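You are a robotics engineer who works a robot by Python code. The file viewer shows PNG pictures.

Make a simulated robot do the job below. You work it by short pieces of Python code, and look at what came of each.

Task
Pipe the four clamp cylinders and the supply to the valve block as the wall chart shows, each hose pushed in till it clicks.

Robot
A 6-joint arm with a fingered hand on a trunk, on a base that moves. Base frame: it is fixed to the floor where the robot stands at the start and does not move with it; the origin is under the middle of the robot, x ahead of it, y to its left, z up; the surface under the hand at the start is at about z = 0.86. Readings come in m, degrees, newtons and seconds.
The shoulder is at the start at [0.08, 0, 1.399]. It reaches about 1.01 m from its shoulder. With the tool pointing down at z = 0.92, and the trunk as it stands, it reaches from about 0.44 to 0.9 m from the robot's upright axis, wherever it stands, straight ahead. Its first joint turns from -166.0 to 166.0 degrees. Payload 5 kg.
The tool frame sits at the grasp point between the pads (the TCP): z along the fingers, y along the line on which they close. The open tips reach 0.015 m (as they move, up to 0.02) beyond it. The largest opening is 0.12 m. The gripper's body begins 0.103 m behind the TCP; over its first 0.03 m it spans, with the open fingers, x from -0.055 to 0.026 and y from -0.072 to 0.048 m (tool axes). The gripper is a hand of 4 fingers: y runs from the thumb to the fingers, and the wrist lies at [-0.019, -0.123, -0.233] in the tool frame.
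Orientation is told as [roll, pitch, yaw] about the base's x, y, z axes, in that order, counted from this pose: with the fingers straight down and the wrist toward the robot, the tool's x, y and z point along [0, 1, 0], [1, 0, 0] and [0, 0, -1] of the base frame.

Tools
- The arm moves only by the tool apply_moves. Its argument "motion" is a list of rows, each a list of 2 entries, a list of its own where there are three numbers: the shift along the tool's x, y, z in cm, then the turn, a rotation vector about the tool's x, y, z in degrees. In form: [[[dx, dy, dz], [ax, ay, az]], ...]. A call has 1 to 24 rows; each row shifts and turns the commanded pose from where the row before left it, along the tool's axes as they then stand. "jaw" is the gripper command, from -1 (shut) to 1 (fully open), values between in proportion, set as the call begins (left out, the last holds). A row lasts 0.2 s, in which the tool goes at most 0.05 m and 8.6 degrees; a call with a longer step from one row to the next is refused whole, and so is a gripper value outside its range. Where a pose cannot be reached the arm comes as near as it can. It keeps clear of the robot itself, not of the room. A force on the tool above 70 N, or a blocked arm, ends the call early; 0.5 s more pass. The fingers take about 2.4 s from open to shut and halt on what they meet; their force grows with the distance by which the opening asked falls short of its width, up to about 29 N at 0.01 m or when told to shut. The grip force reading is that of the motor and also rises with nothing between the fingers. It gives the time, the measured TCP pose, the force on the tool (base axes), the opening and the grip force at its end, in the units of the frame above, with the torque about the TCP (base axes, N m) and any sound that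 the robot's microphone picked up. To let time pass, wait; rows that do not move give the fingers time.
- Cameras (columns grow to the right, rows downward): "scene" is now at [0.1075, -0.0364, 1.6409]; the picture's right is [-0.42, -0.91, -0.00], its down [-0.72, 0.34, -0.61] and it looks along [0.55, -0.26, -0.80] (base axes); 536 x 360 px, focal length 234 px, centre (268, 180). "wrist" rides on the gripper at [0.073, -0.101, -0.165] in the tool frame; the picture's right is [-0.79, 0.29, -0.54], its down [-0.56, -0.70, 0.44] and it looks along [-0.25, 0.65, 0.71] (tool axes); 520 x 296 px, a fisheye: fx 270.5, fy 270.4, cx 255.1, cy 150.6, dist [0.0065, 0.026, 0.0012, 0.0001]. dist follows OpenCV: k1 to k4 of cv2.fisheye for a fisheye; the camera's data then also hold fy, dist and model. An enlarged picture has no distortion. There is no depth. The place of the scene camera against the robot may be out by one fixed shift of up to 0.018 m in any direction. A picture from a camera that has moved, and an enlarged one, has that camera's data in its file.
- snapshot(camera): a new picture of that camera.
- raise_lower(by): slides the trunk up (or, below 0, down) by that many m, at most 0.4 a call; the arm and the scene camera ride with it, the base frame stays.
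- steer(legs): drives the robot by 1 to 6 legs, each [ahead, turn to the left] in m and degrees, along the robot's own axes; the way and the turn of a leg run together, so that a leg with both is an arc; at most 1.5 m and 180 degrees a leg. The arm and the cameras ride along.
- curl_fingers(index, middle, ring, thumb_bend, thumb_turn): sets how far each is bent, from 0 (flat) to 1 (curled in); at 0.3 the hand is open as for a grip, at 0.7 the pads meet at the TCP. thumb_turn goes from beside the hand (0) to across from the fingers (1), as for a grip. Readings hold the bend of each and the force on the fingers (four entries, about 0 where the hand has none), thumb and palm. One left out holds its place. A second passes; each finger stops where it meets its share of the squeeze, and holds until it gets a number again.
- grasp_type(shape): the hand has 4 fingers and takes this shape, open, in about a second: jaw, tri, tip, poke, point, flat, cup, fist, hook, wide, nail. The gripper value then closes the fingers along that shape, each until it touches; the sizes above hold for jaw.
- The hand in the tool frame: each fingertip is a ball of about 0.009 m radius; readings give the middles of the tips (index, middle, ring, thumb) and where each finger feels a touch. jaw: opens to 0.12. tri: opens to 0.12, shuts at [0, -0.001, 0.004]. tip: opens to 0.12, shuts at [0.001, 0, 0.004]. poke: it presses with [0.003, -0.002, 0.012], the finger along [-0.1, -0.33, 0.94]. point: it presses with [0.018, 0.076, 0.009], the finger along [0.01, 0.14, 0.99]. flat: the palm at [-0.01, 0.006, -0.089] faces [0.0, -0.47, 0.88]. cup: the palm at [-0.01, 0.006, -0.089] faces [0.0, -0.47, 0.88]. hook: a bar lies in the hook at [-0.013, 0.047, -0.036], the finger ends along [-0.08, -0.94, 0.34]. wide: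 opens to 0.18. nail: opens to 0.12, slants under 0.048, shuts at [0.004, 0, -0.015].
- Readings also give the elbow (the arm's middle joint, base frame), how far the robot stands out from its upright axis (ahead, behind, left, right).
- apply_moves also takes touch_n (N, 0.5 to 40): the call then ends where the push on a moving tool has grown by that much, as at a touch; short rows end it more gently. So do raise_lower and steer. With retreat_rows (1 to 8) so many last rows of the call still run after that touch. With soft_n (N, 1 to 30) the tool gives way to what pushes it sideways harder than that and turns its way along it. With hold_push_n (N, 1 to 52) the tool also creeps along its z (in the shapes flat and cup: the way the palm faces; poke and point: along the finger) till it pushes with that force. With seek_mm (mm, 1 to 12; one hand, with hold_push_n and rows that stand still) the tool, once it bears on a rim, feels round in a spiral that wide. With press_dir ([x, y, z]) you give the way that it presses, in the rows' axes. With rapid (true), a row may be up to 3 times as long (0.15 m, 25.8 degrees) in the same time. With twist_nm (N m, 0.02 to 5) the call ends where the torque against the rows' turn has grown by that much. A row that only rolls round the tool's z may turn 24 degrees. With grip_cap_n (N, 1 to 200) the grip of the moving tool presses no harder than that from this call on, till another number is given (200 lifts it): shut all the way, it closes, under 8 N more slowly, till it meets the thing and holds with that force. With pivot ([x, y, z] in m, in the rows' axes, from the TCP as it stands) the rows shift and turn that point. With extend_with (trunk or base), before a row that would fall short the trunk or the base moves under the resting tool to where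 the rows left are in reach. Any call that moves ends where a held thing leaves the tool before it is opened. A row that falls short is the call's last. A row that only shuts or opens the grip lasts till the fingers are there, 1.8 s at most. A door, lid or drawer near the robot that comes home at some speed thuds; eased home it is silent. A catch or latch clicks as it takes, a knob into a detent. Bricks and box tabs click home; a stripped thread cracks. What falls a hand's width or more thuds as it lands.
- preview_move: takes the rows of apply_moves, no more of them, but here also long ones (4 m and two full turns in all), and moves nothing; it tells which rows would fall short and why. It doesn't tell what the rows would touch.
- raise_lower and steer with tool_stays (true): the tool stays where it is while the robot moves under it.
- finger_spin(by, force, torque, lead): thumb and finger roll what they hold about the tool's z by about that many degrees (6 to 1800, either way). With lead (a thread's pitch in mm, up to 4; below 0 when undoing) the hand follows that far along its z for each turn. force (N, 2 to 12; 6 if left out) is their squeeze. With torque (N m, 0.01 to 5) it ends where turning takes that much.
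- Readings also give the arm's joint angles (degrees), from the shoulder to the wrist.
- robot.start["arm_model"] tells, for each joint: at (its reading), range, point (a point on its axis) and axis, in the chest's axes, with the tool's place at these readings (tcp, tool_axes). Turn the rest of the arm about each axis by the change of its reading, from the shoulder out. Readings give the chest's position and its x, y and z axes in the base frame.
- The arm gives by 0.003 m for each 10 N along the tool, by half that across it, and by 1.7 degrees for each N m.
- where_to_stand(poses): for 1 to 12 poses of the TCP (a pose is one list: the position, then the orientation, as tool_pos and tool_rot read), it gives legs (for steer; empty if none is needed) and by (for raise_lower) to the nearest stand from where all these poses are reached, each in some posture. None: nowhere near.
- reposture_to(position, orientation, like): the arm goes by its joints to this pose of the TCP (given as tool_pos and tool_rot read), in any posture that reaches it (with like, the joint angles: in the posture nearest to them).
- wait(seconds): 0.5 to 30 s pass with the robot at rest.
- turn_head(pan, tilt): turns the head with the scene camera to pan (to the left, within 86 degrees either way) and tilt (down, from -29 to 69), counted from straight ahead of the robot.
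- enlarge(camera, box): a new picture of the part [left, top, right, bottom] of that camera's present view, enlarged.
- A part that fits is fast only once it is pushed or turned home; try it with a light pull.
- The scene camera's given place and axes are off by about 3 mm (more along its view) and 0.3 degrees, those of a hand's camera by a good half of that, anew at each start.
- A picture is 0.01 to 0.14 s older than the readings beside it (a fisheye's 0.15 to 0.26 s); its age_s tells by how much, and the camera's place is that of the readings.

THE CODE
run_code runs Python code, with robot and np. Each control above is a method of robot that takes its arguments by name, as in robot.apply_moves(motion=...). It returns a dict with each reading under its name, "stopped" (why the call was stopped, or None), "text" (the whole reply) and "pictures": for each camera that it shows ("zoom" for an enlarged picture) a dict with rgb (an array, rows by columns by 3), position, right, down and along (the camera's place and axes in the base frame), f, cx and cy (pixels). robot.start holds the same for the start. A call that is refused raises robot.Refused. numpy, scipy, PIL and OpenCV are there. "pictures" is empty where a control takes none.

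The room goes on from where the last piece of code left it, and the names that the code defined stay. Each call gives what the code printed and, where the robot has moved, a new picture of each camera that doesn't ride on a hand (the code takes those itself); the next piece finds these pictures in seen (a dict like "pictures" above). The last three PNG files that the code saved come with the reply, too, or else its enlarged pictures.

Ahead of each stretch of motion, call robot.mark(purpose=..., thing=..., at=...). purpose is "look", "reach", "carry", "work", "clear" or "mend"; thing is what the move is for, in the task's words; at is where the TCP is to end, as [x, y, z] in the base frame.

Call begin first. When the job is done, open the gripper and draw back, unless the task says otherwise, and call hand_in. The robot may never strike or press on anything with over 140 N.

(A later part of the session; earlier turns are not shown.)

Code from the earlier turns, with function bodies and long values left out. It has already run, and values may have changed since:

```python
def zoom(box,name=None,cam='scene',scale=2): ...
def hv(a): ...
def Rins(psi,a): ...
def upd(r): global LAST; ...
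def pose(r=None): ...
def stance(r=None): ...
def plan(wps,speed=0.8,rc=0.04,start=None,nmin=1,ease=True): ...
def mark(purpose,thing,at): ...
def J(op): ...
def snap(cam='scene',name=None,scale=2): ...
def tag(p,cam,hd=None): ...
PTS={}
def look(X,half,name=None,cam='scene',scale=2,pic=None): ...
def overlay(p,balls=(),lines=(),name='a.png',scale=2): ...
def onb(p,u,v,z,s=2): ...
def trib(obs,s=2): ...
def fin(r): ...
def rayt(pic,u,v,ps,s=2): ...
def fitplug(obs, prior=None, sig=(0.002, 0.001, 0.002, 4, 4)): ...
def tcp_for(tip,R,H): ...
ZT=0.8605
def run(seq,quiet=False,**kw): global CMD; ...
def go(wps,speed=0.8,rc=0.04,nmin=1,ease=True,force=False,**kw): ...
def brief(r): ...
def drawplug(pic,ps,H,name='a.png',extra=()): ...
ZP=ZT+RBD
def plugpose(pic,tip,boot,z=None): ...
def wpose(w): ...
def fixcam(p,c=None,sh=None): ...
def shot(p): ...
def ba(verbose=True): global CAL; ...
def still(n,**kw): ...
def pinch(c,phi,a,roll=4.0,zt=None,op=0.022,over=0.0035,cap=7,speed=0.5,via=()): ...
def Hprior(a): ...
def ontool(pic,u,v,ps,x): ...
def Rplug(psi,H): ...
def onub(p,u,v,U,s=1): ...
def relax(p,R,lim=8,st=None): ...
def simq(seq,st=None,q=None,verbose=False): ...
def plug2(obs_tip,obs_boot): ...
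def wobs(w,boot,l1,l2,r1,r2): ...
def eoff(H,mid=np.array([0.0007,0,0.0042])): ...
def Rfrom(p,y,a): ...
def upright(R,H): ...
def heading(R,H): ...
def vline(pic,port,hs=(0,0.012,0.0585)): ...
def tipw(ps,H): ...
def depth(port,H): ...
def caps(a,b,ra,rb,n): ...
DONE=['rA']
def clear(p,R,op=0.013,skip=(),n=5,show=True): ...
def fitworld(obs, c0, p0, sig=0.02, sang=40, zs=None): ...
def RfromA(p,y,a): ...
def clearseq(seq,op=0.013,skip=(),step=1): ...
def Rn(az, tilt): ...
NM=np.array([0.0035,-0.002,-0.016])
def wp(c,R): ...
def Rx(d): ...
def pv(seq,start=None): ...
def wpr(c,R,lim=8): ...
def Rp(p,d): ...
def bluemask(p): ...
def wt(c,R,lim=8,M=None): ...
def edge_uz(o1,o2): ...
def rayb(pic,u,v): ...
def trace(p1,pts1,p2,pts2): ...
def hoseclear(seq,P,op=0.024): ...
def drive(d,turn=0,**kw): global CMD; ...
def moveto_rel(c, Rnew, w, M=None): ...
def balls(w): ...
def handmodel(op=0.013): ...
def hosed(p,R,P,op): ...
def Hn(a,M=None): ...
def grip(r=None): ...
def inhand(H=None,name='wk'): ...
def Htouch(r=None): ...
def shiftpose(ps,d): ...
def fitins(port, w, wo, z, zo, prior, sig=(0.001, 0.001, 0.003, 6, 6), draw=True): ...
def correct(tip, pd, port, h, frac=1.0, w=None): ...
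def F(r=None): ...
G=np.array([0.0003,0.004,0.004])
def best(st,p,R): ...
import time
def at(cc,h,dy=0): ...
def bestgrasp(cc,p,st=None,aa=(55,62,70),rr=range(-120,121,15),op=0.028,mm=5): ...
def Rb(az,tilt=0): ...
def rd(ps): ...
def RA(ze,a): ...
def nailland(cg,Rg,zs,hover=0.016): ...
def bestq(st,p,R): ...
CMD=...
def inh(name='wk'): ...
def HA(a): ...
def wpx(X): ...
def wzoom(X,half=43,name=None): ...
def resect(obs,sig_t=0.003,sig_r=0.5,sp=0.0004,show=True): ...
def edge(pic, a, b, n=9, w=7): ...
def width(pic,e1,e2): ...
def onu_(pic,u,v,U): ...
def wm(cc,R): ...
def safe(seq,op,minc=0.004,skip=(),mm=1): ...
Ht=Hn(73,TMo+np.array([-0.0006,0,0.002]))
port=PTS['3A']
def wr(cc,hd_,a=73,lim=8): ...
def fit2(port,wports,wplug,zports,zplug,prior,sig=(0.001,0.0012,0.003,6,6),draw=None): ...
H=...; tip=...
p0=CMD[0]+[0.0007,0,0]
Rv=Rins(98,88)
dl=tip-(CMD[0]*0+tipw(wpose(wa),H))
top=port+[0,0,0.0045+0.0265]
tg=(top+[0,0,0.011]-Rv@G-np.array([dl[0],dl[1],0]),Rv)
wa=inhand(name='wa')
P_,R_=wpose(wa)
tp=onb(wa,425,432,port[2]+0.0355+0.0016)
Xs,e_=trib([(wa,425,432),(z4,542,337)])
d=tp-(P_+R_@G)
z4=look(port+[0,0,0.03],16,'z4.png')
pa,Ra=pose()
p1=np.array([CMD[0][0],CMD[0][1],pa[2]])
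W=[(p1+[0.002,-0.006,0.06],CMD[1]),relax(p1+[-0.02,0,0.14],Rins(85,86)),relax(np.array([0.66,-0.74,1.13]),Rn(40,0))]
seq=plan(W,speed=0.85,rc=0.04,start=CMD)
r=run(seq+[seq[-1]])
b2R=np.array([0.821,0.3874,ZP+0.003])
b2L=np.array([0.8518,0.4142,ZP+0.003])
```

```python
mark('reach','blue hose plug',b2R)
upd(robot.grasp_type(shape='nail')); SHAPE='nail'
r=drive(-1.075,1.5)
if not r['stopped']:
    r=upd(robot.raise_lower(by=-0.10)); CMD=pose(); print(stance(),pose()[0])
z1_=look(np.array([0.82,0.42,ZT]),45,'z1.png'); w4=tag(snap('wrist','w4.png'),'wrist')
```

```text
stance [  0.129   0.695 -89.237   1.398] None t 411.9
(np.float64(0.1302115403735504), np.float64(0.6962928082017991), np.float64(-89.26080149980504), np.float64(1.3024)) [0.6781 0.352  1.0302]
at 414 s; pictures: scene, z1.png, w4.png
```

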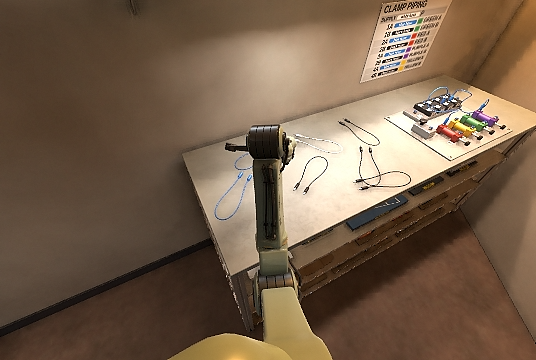

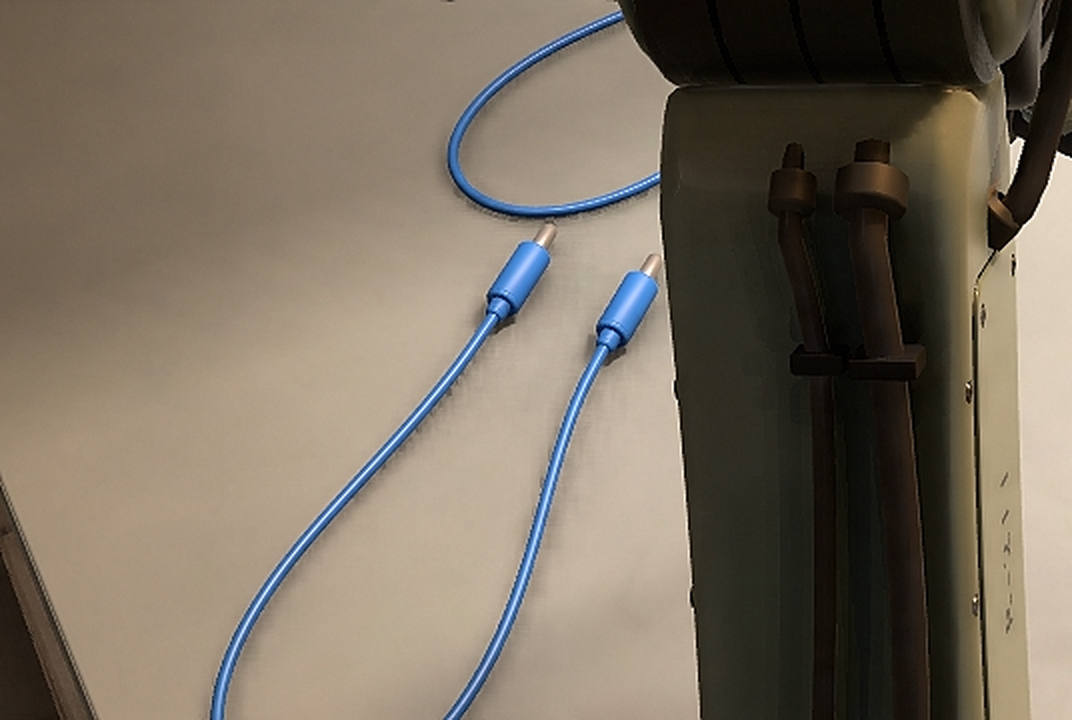

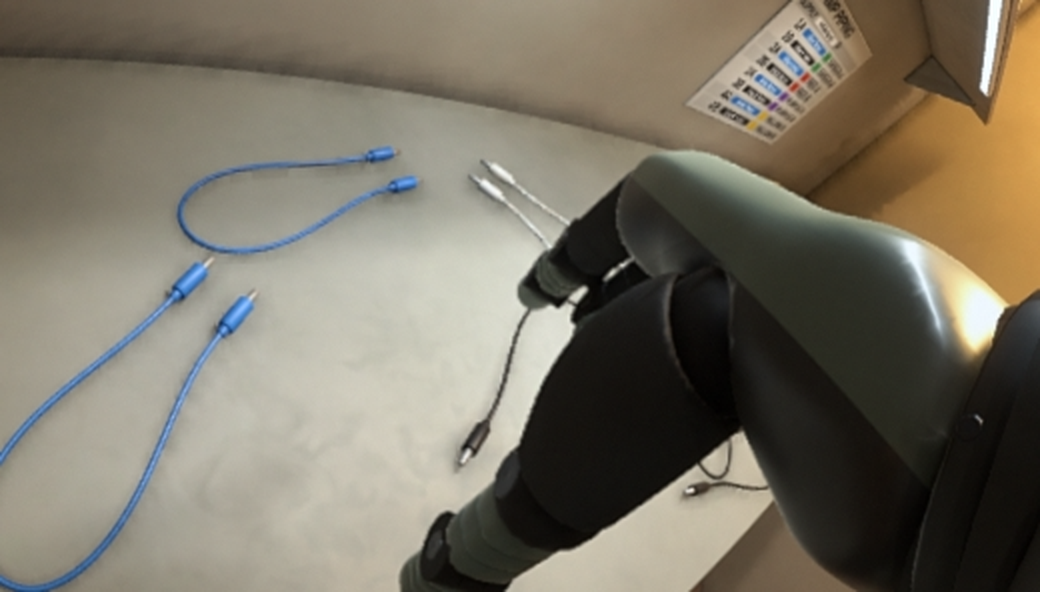

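```python
c,phi=plugpose(z1_,(655,256),(606,347)); ct,_=plugpose(z1_,(551,226),(495,316))
aP=18; Rg=Rn(phi,-aP); cg=c-hv(phi)*0.002
for dy,h in ((0,0.024),(0.015,0.003)): print(best(stance(),*wp(cg+Rg[:,1]*dy+[0,0,h],Rg)))
W=[wpr(cg+[-0.05,-0.02,0.10],Rn(-10,-12)),wp(cg+[-0.003,0,0.05],Rg),wp(cg+[0,0,0.024],Rg)]
seq=plan(W,speed=0.75,rc=0.02,start=CMD); safe(seq,0.024); seq.append(seq[-1])
mark('reach','blue hose plug',wp(cg,Rg)[0])
r=run(seq,jaw=J(0.022)); grip(r)
w1=tag(zoom([185,140,325,280],'w1.png',cam='wrist'),'wrist'); overlay(w1,[(c,0.006,'red'),(ct,0.006,'red')]+balls(w1),name='w1o.png')
```

```text
plug [0.8223 0.3866 0.8665] phi -46.1 len 0.0454
plug [0.8528 0.4136 0.8665] phi -47.6 len 0.0462
(15, array([-83.,  66.,  17., -39., -95., 136.]))
(19, array([-82.,  61.,  23., -39., -96., 135.]))
{'n': 17, 'margin': 8.1, 'err': 0.0, 'step': 14.1, 'elbowz': 1.027, 'wristz': 1.245, 'wall': 0.263, 'q': array([-82.8,  65.5,  17.6, -38.6, -95.9, 136.1])}
  min clearance 20 mm ttip-table at row 16 of 17
t 418.0 p [0.8195 0.3844 0.8746] F [ 0.4 -0.  -0.3] grip 0.1 q [-82.9  63.9  21.3 -38.9 -97.3 134.9] stop: None []
  err mm [-1.1 -1.1  0.4] deg 0.31
  t 418.0 open 22.7 ff 0.0 0.0 0.1 palm 0.0 grip 0.1 | [  4.4  19.9 -15.4] | [  2.9 -20.9 -17. ]  []
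at 418 s; pictures: scene, w1.png, w1o.png
```

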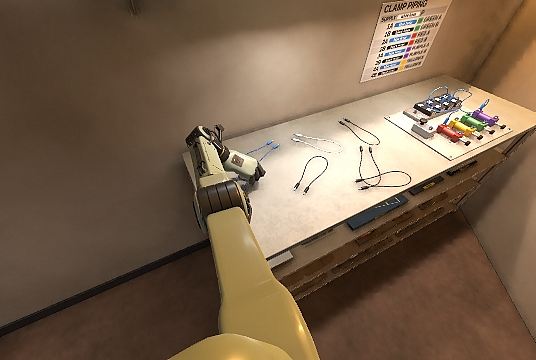

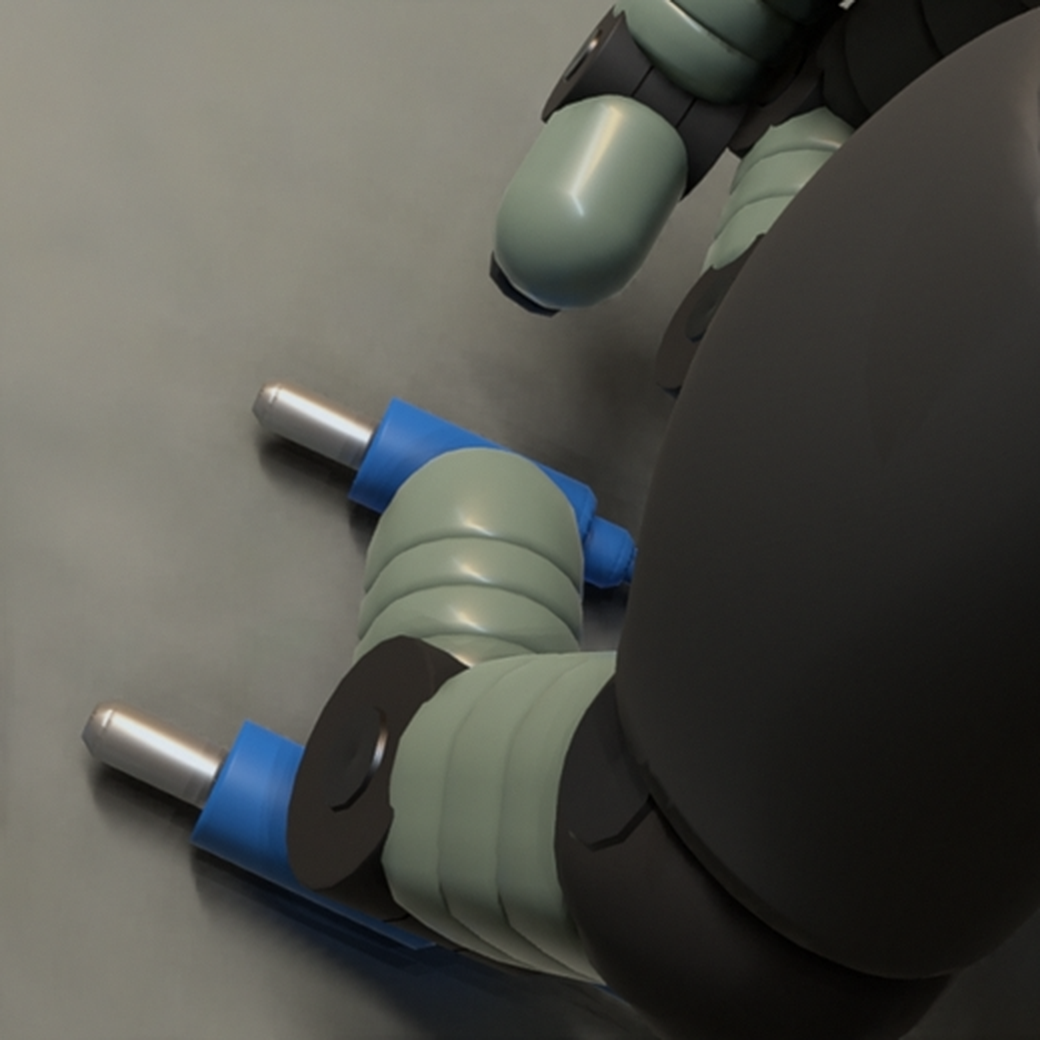

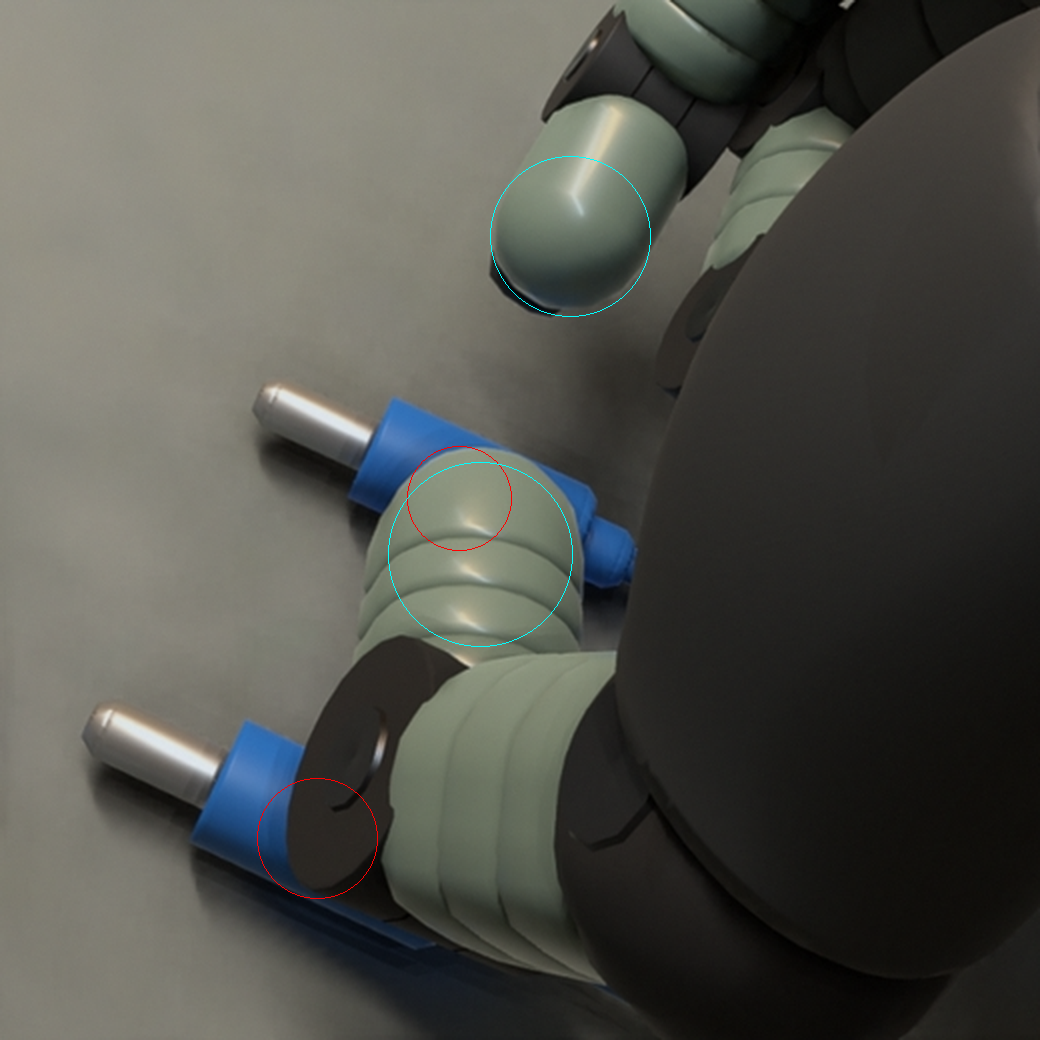

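```python
c,p=fitworld([(w1,'pt',632,566,0.0),(w1,'pt',255,402,0.0465),(w1,'pt',371,448,0.032),(w1,'sil',396,398,0.0061),(w1,'sil',585,485,0.0061),(w1,'sil',350,498,0.0061),(w1,'sil',380,512,0.0061)],c,hv(phi),sig=0.004,sang=4,zs=[(0.006,ZP,0.0006),(0.032,ZP,0.0006)])
def sweepland(c,p,w1,side,sp=0.0145,aP=18):
    # side=+1: twin on the thumb side (sweep toward the index); -1: twin on the index side; 0: no twin
    Rg=Rn(np.degrees(np.arctan2(p[1],p[0])),-aP); y=Rg[:,1]; cg=c+p*(sp-0.018)
    at=lambda dy,h: moveto_rel(np.array([cg[0],cg[1],ZT+h])+y*dy,Rg,w1,NM)
    path={1:((0.001,0.024),(0.002,0.0185),(0.006,0.0158),(0.011,0.0135),(0.015,0.0125)),-1:((-0.001,0.024),(-0.002,0.0175),(-0.006,0.015),(-0.010,0.013),(-0.0135,0.0122)),0:((0,0.022),(0,0.016),(0,0.0135))}[side]
    r=run([at(*q) for q in path],quiet=True); fin(r)
    if r['stopped']: return r
    r=run([(CMD[0]+[0,0,-0.0015*k],CMD[1]) for k in range(1,6)],touch_n=3,quiet=True); fin(r); return r
r=sweepland(c,p,w1,1)
w2=inh('w2')
```

```text
C [0.8202 0.3882 0.8668] p [ 0.6734 -0.7391 -0.017 ] az -47.7 el -1.0 sd mm [0.8 0.8 0.4] deg [0.4 1.8] maxres 1.8
  tips [0.0044, 0.0199, -0.0154] [0.0027, -0.0199, -0.0164] ff [0.1, 0.0, 0.1, 0.0, 2.6, 0.0] touch [None, None, None, [-0.0038, -0.0518, -0.0134]] open 0.0223 grip 0.0 F [-1.5 -0.1  2.6] z 0.874 0.8747 t 419.5 None []
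  tips [0.0044, 0.0199, -0.0154] [0.0039, -0.021, -0.0172] ff [0.0, 0.0, 0.0, 0.1, 1.2, 0.0] touch [None, None, None, [-0.0016, -0.0143, -0.0071]] open 0.0226 grip 0.1 F [ 0.4 -0.2  1.9] z 0.8701 0.8719 t 420.9 stopped in row 5: the force on the tool changed by as much as was asked; the commanded pose now lies on the row's line, as far along as the tool got []
at 421 s; pictures: scene, w2.png
```

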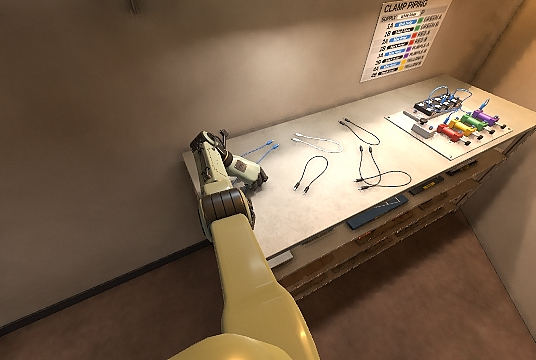

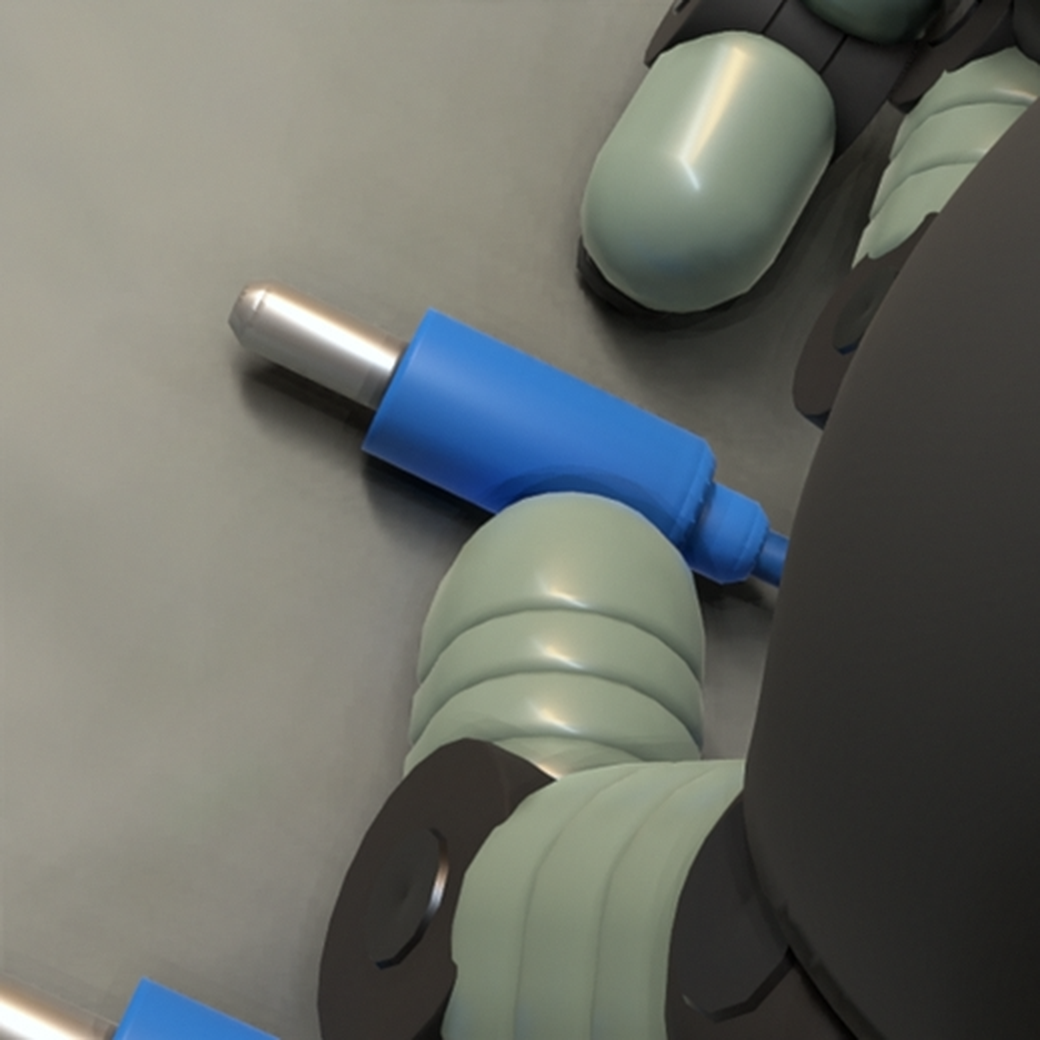

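```python
def pinchlift():
    global CMD
    r=still(3,jaw=-1,grip_cap_n=6,hold_push_n=3); CMD=pose(); fin(r)
    r=run([(CMD[0]+[0,0,0.005],CMD[1]),(CMD[0]+[0,0,0.012],CMD[1]),(CMD[0]+[0,0,0.022],CMD[1])],grip_cap_n=9,quiet=True); grip(r); return r
r=pinchlift(); w2=inh('w2')
for zc_ in (1.30,1.399):
  for vb in (-0.33,-0.40):
    st_=(0.135,vb,-90,zc_)
    print(zc_,vb,'gA',best(st_,*wp(PTS['gA']+[0,0,0.017],RA(-50,10))),'hang',best(st_,*wm([0.49,-0.82,0.68],Rins(12,60))),'travel',best(st_,*wp([0.41,-0.79,1.07],RA(-42,10))))
    print('    1A',[(h,(lambda b:b[0] if b else None)(best(st_,tcp_for(PTS['1A']+[0,0,0.02],Rplug(h,Ht),Ht),Rplug(h,Ht)))) for h in (100,110,120,130,140)],[(h,(lambda b:b[0] if b else None)(best(st_,PTS['1A']+[0,0,0.05],Rins(h,88)))) for h in (100,120,130)])
```

```text
tips [0.0052, 0.0102, -0.0155] [0.0025, -0.0157, -0.0174] ff [5.4, 0.0, 0.0, 0.0, 6.6, 0.0] touch [[0.0048, 0.0045, -0.0143], None, None, [0.001, -0.0068, -0.0131]] open 0.0063 grip 6.3 F [-0.5  0.4  3. ] z 0.8708 0.8719 t 423.2 None []
  t 424.3 open 5.4 ff 3.5 0.1 3.5 palm 0.0 grip 4.1 | [  4.4  10.3 -14.6] d [-0.1 -6.3  1.8] | [  2.5 -15.7 -17.4] d [-0.9  8.9  3.4]  []
1.3 -0.33 gA (40, array([ -50.,    6.,  107.,   44.,  -41., -124.])) hang (53, array([-32.,  -1.,  94.,  13., -49.,  25.])) travel (14, array([  -7.,    6.,  133.,   76.,  -89., -124.]))
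    1A [(100, 18), (110, 17), (120, 15), (130, 15), (140, None)] [(100, 19), (120, 16), (130, 14)]
1.3 -0.4 gA (33, array([ -58.,    0.,  114.,   32.,  -37., -114.])) hang (44, array([-38.,  -9., 103.,   7., -48.,  34.])) travel (3, array([  -8.,   -3.,  144.,   75.,  -88., -122.]))
    1A [(100, 17), (110, 15), (120, 13), (130, 11), (140, 10)] [(100, 18), (120, 14), (130, 12)]
1.399 -0.33 gA (25, array([ -50.,    4.,   93.,   62.,  -31., -147.])) hang (68, array([-32.,   2.,  74.,  19., -32.,  18.])) travel (24, array([  -7.,   -3.,  123.,   77.,  -85., -142.]))
    1A [(100, 29), (110, 27), (120, 26), (130, None), (140, None)] [(100, 31), (120, 26), (130, 24)]
1.399 -0.4 gA (37, array([ -58.,   -2.,   99.,   51.,  -24., -135.])) hang (60, array([-38.,  -6.,  83.,  10., -31.,  30.])) travel (14, array([  -8.,  -13.,  133.,   77.,  -83., -142.]))
    1A [(100, 27), (110, 25), (120, 22), (130, 21), (140, 22)] [(100, 29), (120, 25), (130, 22)]
at 424 s; pictures: scene, w2.png
```

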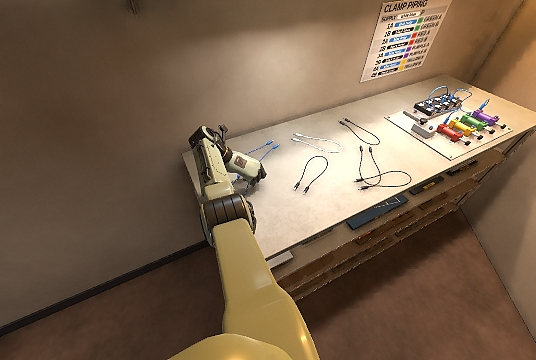

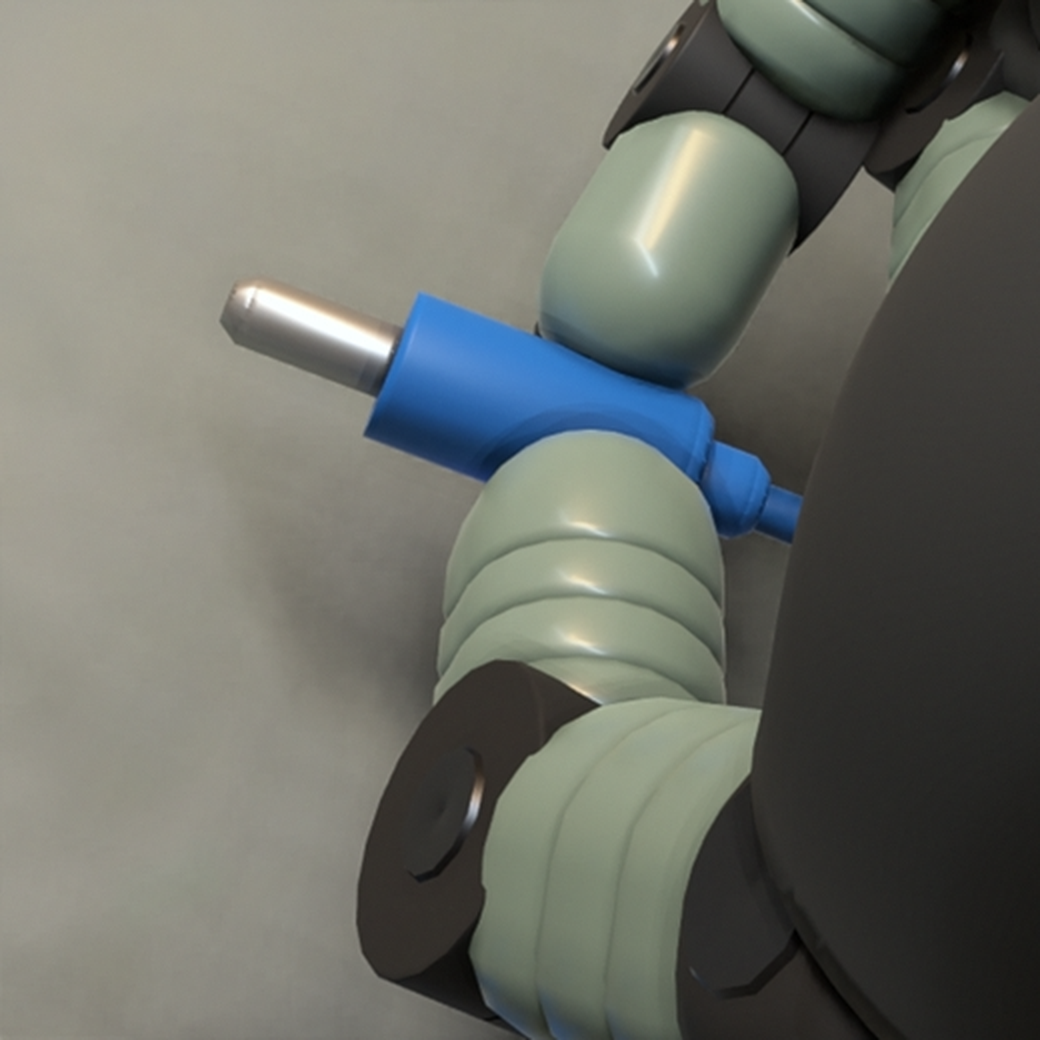

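```python
def held(r): return (not r['stopped']) and r['opening']>0.002 and min(r['finger forces'][0],r['finger forces'][4])>2
c0=CMD[0]+CMD[1]@NM; vb=stance()[1]
W=[wpr(c0+[-0.03,-0.005,0.08],Rn(-30,-10)),wpr([0.71,0.32,1.12],Rn(40,12)),wpr([0.63,0.22,1.28],Rn(90,52)),wp([0.58,0.17,1.31],RA(-62,12))]
seq=plan(W,speed=0.85,rc=0.05,start=CMD); safe(seq[1:],0.012,minc=0.01)
seq2=plan([wp([0.43,vb-0.50,1.30],RA(-54,10)),wp([0.41,vb-0.455,1.07],RA(-42,10))],speed=0.85,rc=0.06,start=seq[-1]); s_=simq(seq+seq2); print(s_); assert s_['margin']>1 and s_['err']<0.002
mark('carry','blue hose to GREEN A',PTS['gA']+[0,0,0.02])
r=run(seq); grip(r)
if held(r):
    r=run(seq2); grip(r)
    if held(r): r=drive(vb+0.345,-1.0); grip(r)
time.sleep(0.3)
w3=inh('w3'); z3=look(np.array([0.62,-0.73,0.93]),72,'z3.png')
```

```text
{'n': 27, 'margin': 7.5, 'err': 0.0, 'step': 23.1, 'elbowz': 1.016, 'wristz': 1.41, 'wall': 0.307, 'q': array([-36.8,  46.1, 126.6,  27.7, -93.1, -86.1])}
  min clearance 49 mm ttip-table at row 0 of 27
{'n': 39, 'margin': 6.1, 'err': 0.0, 'step': 14.3, 'elbowz': 1.016, 'wristz': 1.41, 'wall': 0.283, 'q': array([  -6.7,    5.3,  133.9,   75.7,  -88.3, -123.6])}
t 431.0 p [0.5915 0.155  1.3088] F [0.1 0.4 0.1] grip 4.7 q [-37.   46.2 126.1  27.5 -93.  -86.4] stop: None []
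  err mm [ 2.1 -1.5 -1.3] deg 0.23
  t 431.0 open 4.2 ff 4.1 0.1 4.0 palm 0.0 grip 4.7 | [  5.1   9.4 -13.6] d [-1.2 -5.5  2.1] | [  2.3 -15.2 -15.7] d [0.8 8.3 2.9]  []
t 433.8 p [0.424  0.2296 1.0698] F [0.  0.4 0.7] grip 4.0 q [  -6.7    5.8  133.9   75.5  -88.9 -123.1] stop: None []
  err mm [ 0.5 -0.9 -0.9] deg 0.51
  t 433.8 open 3.8 ff 4.4 0.0 4.6 palm 0.1 grip 4.0 | [  5.1   9.4 -13.6] d [-1.2 -5.2  1.9] | [  2.3 -15.2 -15.7] d [1.2 7.3 2.3]  []
  stance [  0.127  -0.334 -91.117   1.299] None t 439.5
  t 439.5 open 3.9 ff 3.8 0.1 3.9 palm 0.1 grip 4.3 | [  5.1   9.4 -13.6] d [-2.9 -5.9  3.1] | [  2.3 -15.2 -15.7] d [1.1 7.8 2.6]  []
at 440 s; pictures: scene, w3.png, z3.png
```

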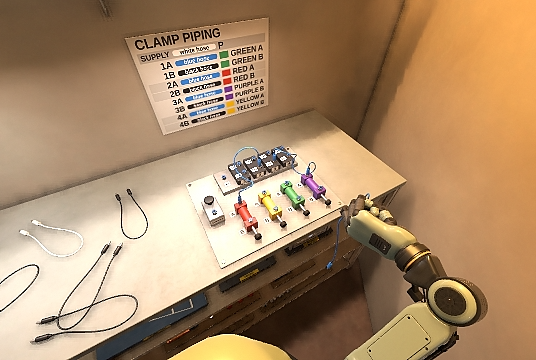

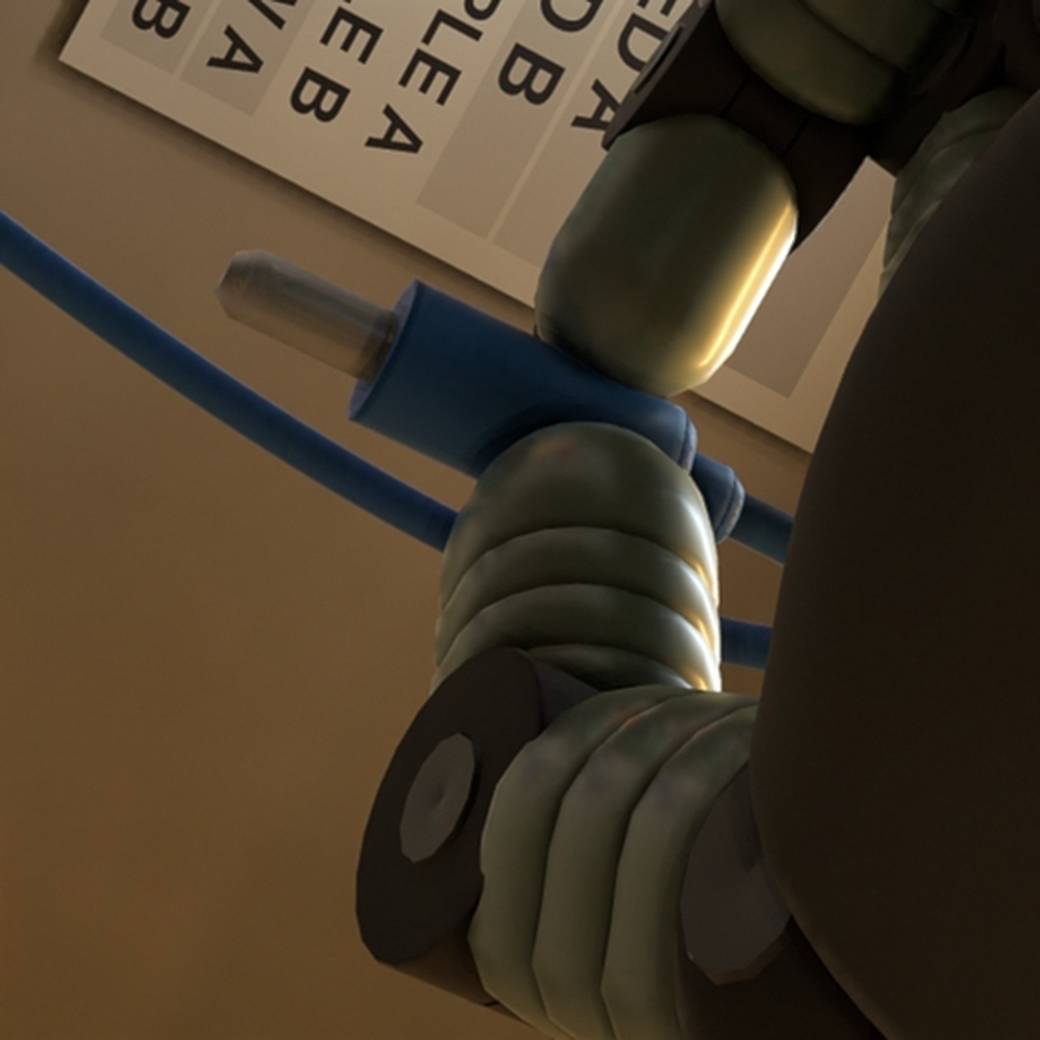

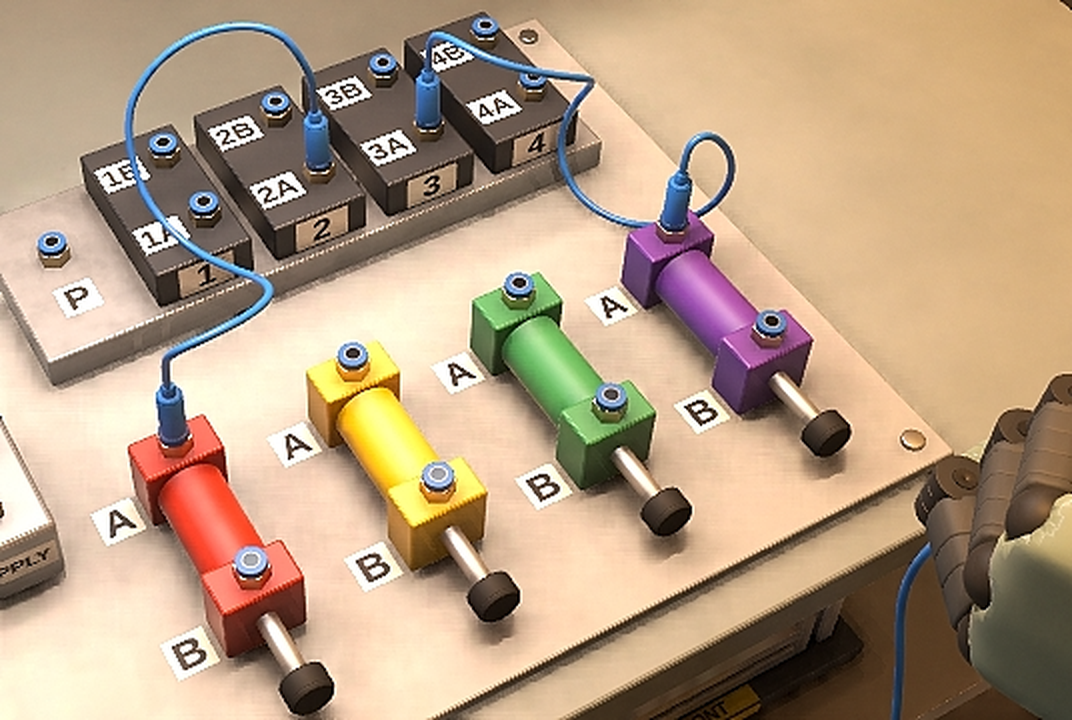

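```python
def fitA(w,tip,face,boot,e1,e2,prior):
    wp_,E1,E2=width(w,e1,e2); ps=wpose(w); obs=[(w,ps,'pt',*tip,0.0465),(w,ps,'pt',*face,0.032)]+([(w,ps,'pt',*boot,0.0)] if boot else [])
    H=fitplug(obs+[(w,ps,'sil',*q,0.0061) for q in list(E1[::4])+list(E2[::4])],prior=prior,sig=(0.002,0.001,0.003,6,4)); o=rayb(w,0,0)[0]
    print('   dist by size %.4f model %.4f'%(0.0122/wp_,np.linalg.norm(ps[0]+ps[1]@(H[0]+H[1]*0.009)-o))); return H
Hh=fitA(w3,(224,277),(383,350),(735,514),((426,285),(520,330)),((360,423),(465,473)),HA(12))
port=PTS['gA']; Ri=RA(-50,12)
W=[wp([0.45,-0.78,1.065],RA(-43,11)),wp([0.50,-0.735,1.055],RA(-45,12)),wp([0.60,-0.74,1.03],RA(-49,12)),(tcp_for(port+[-0.012,0,0.05],Ri,Hh),Ri),(tcp_for(port+[0,0,0.02],Ri,Hh),Ri)]
seq=plan(W,speed=0.55,rc=0.03,start=CMD); safe(seq,0.012); seq+=[seq[-1]]
mark('carry','blue hose to GREEN A',W[-1][0])
r=run(seq); grip(r)
w4=tag(snap('wrist','w4.png'),'wrist'); wa=wzoom(port+[0,0,0.022],43,'wa.png'); z3=look(np.array([0.62,-0.77,0.93]),55,'z3.png')
```

```text
C [ 0.0079 -0.0023 -0.0103] a 167.8 yaw -1.3 res [-0.4  0.2  0.9 -0.  -0.3  0.1 -0.6  0.4  0.1  0.5 -0.3  0.   0.2 -0.1  0.2  0.1  0.1 -0.1  0.1  0.2]
   dist by size 0.1949 model 0.1954
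{'n': 14, 'margin': 9.7, 'err': 0.0, 'step': 5.4, 'elbowz': 1.04, 'wristz': 1.131, 'wall': 0.275, 'q': array([ -52.6,    8.3,  112.2,   36.3,  -47.2, -113.8])}
  min clearance 45 mm ttip-gAfit at row 13 of 14
t 444.3 p [ 0.6833 -0.7613  0.9729] F [ 0.5 -0.8 -0.3] grip 3.9 q [ -52.4    8.2  112.4   36.5  -47.7 -114. ] stop: None []
  err mm [-0.6  0.2 -0. ] deg 0.31
  t 444.3 open 3.9 ff 3.3 0.0 3.5 palm 0.1 grip 3.9 | [  6.3   9.4 -13.8] d [-3.5 -5.4  4.3] | [  2.2 -14.4 -16.3] d [0.1 8.  5.2]  []
at 444 s; pictures: scene, w4.png, wa.png, z3.png
```

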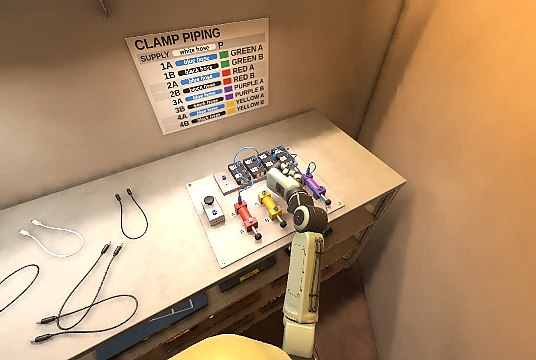

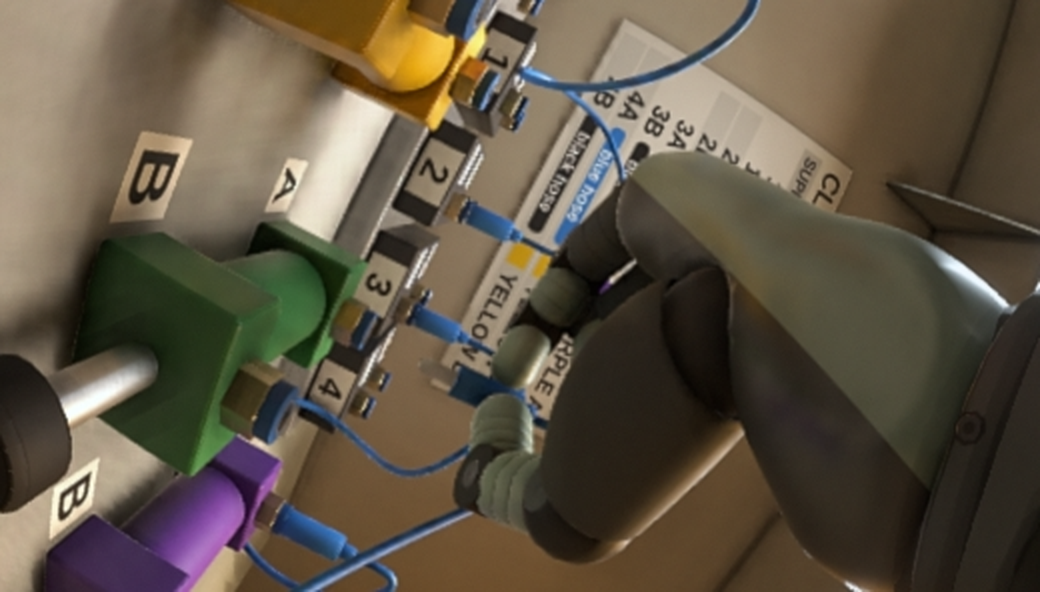

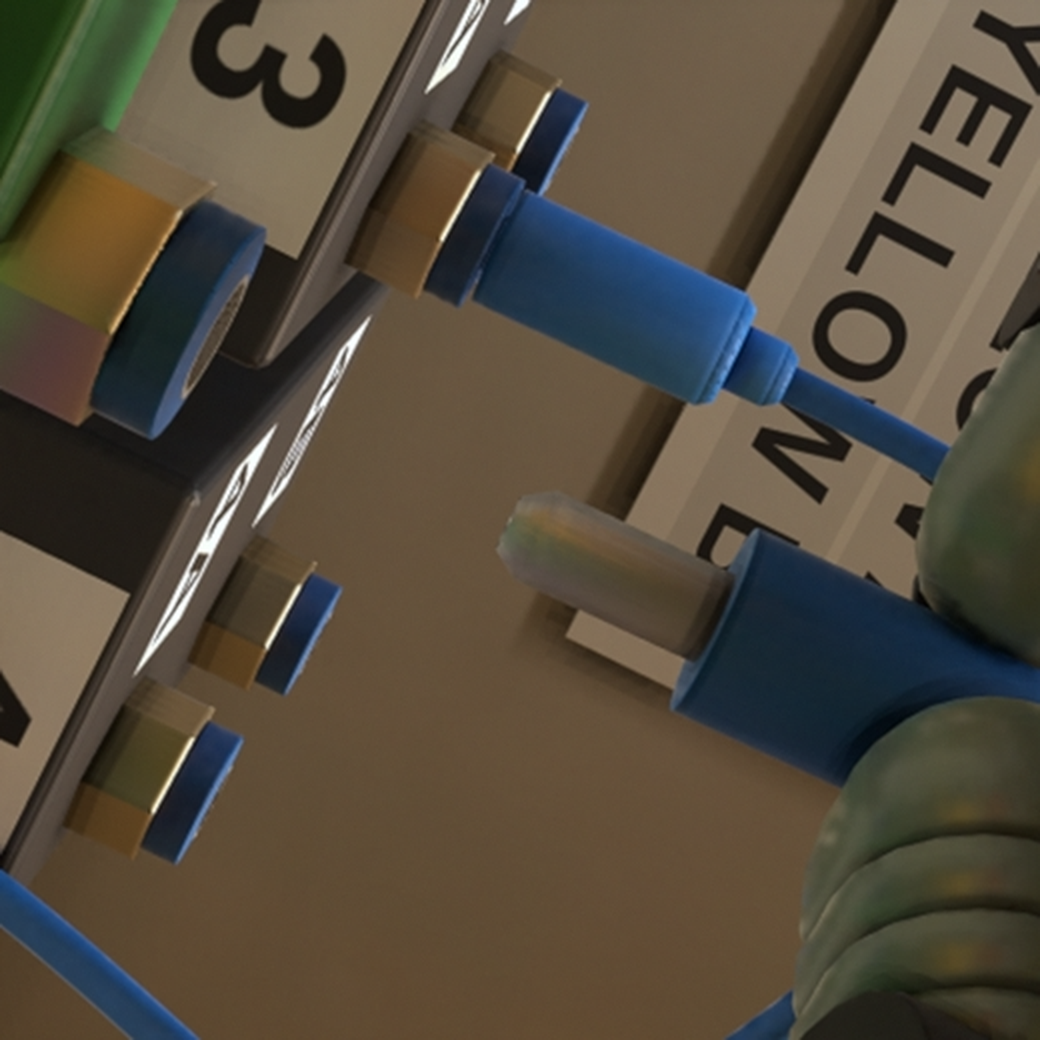

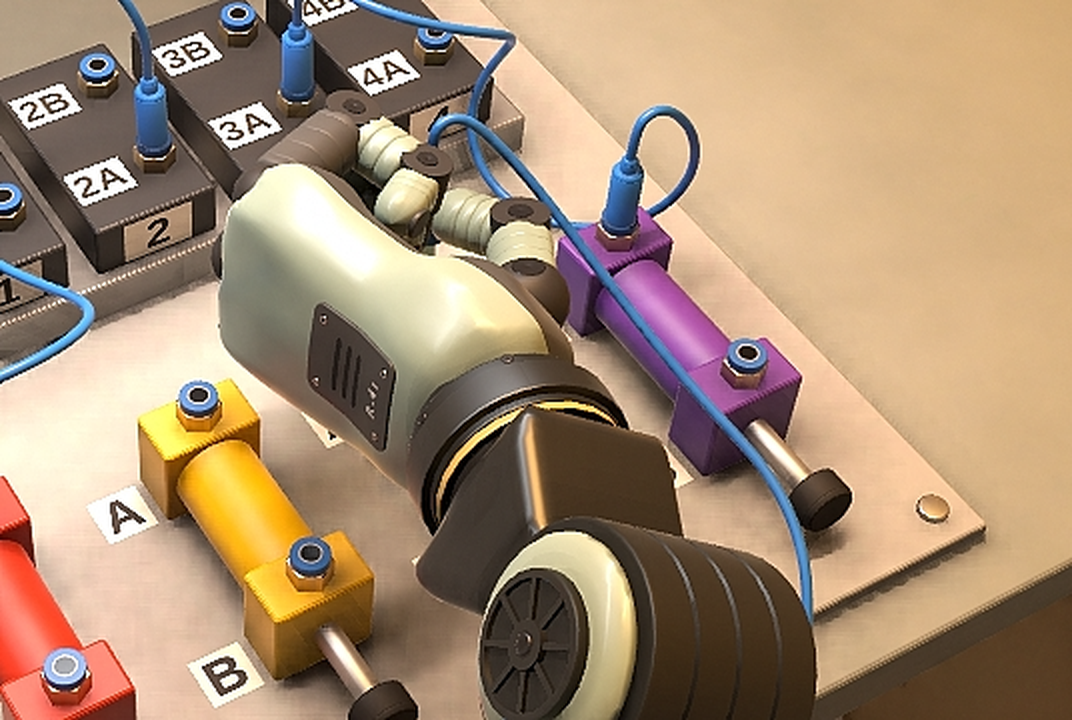

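```python
wb=wzoom(PTS['gB'],43,'wb.png'); wc=wzoom(PTS['yA'],43,'wc.png')
```

```text
at 444 s; pictures: wb.png, wc.png
```

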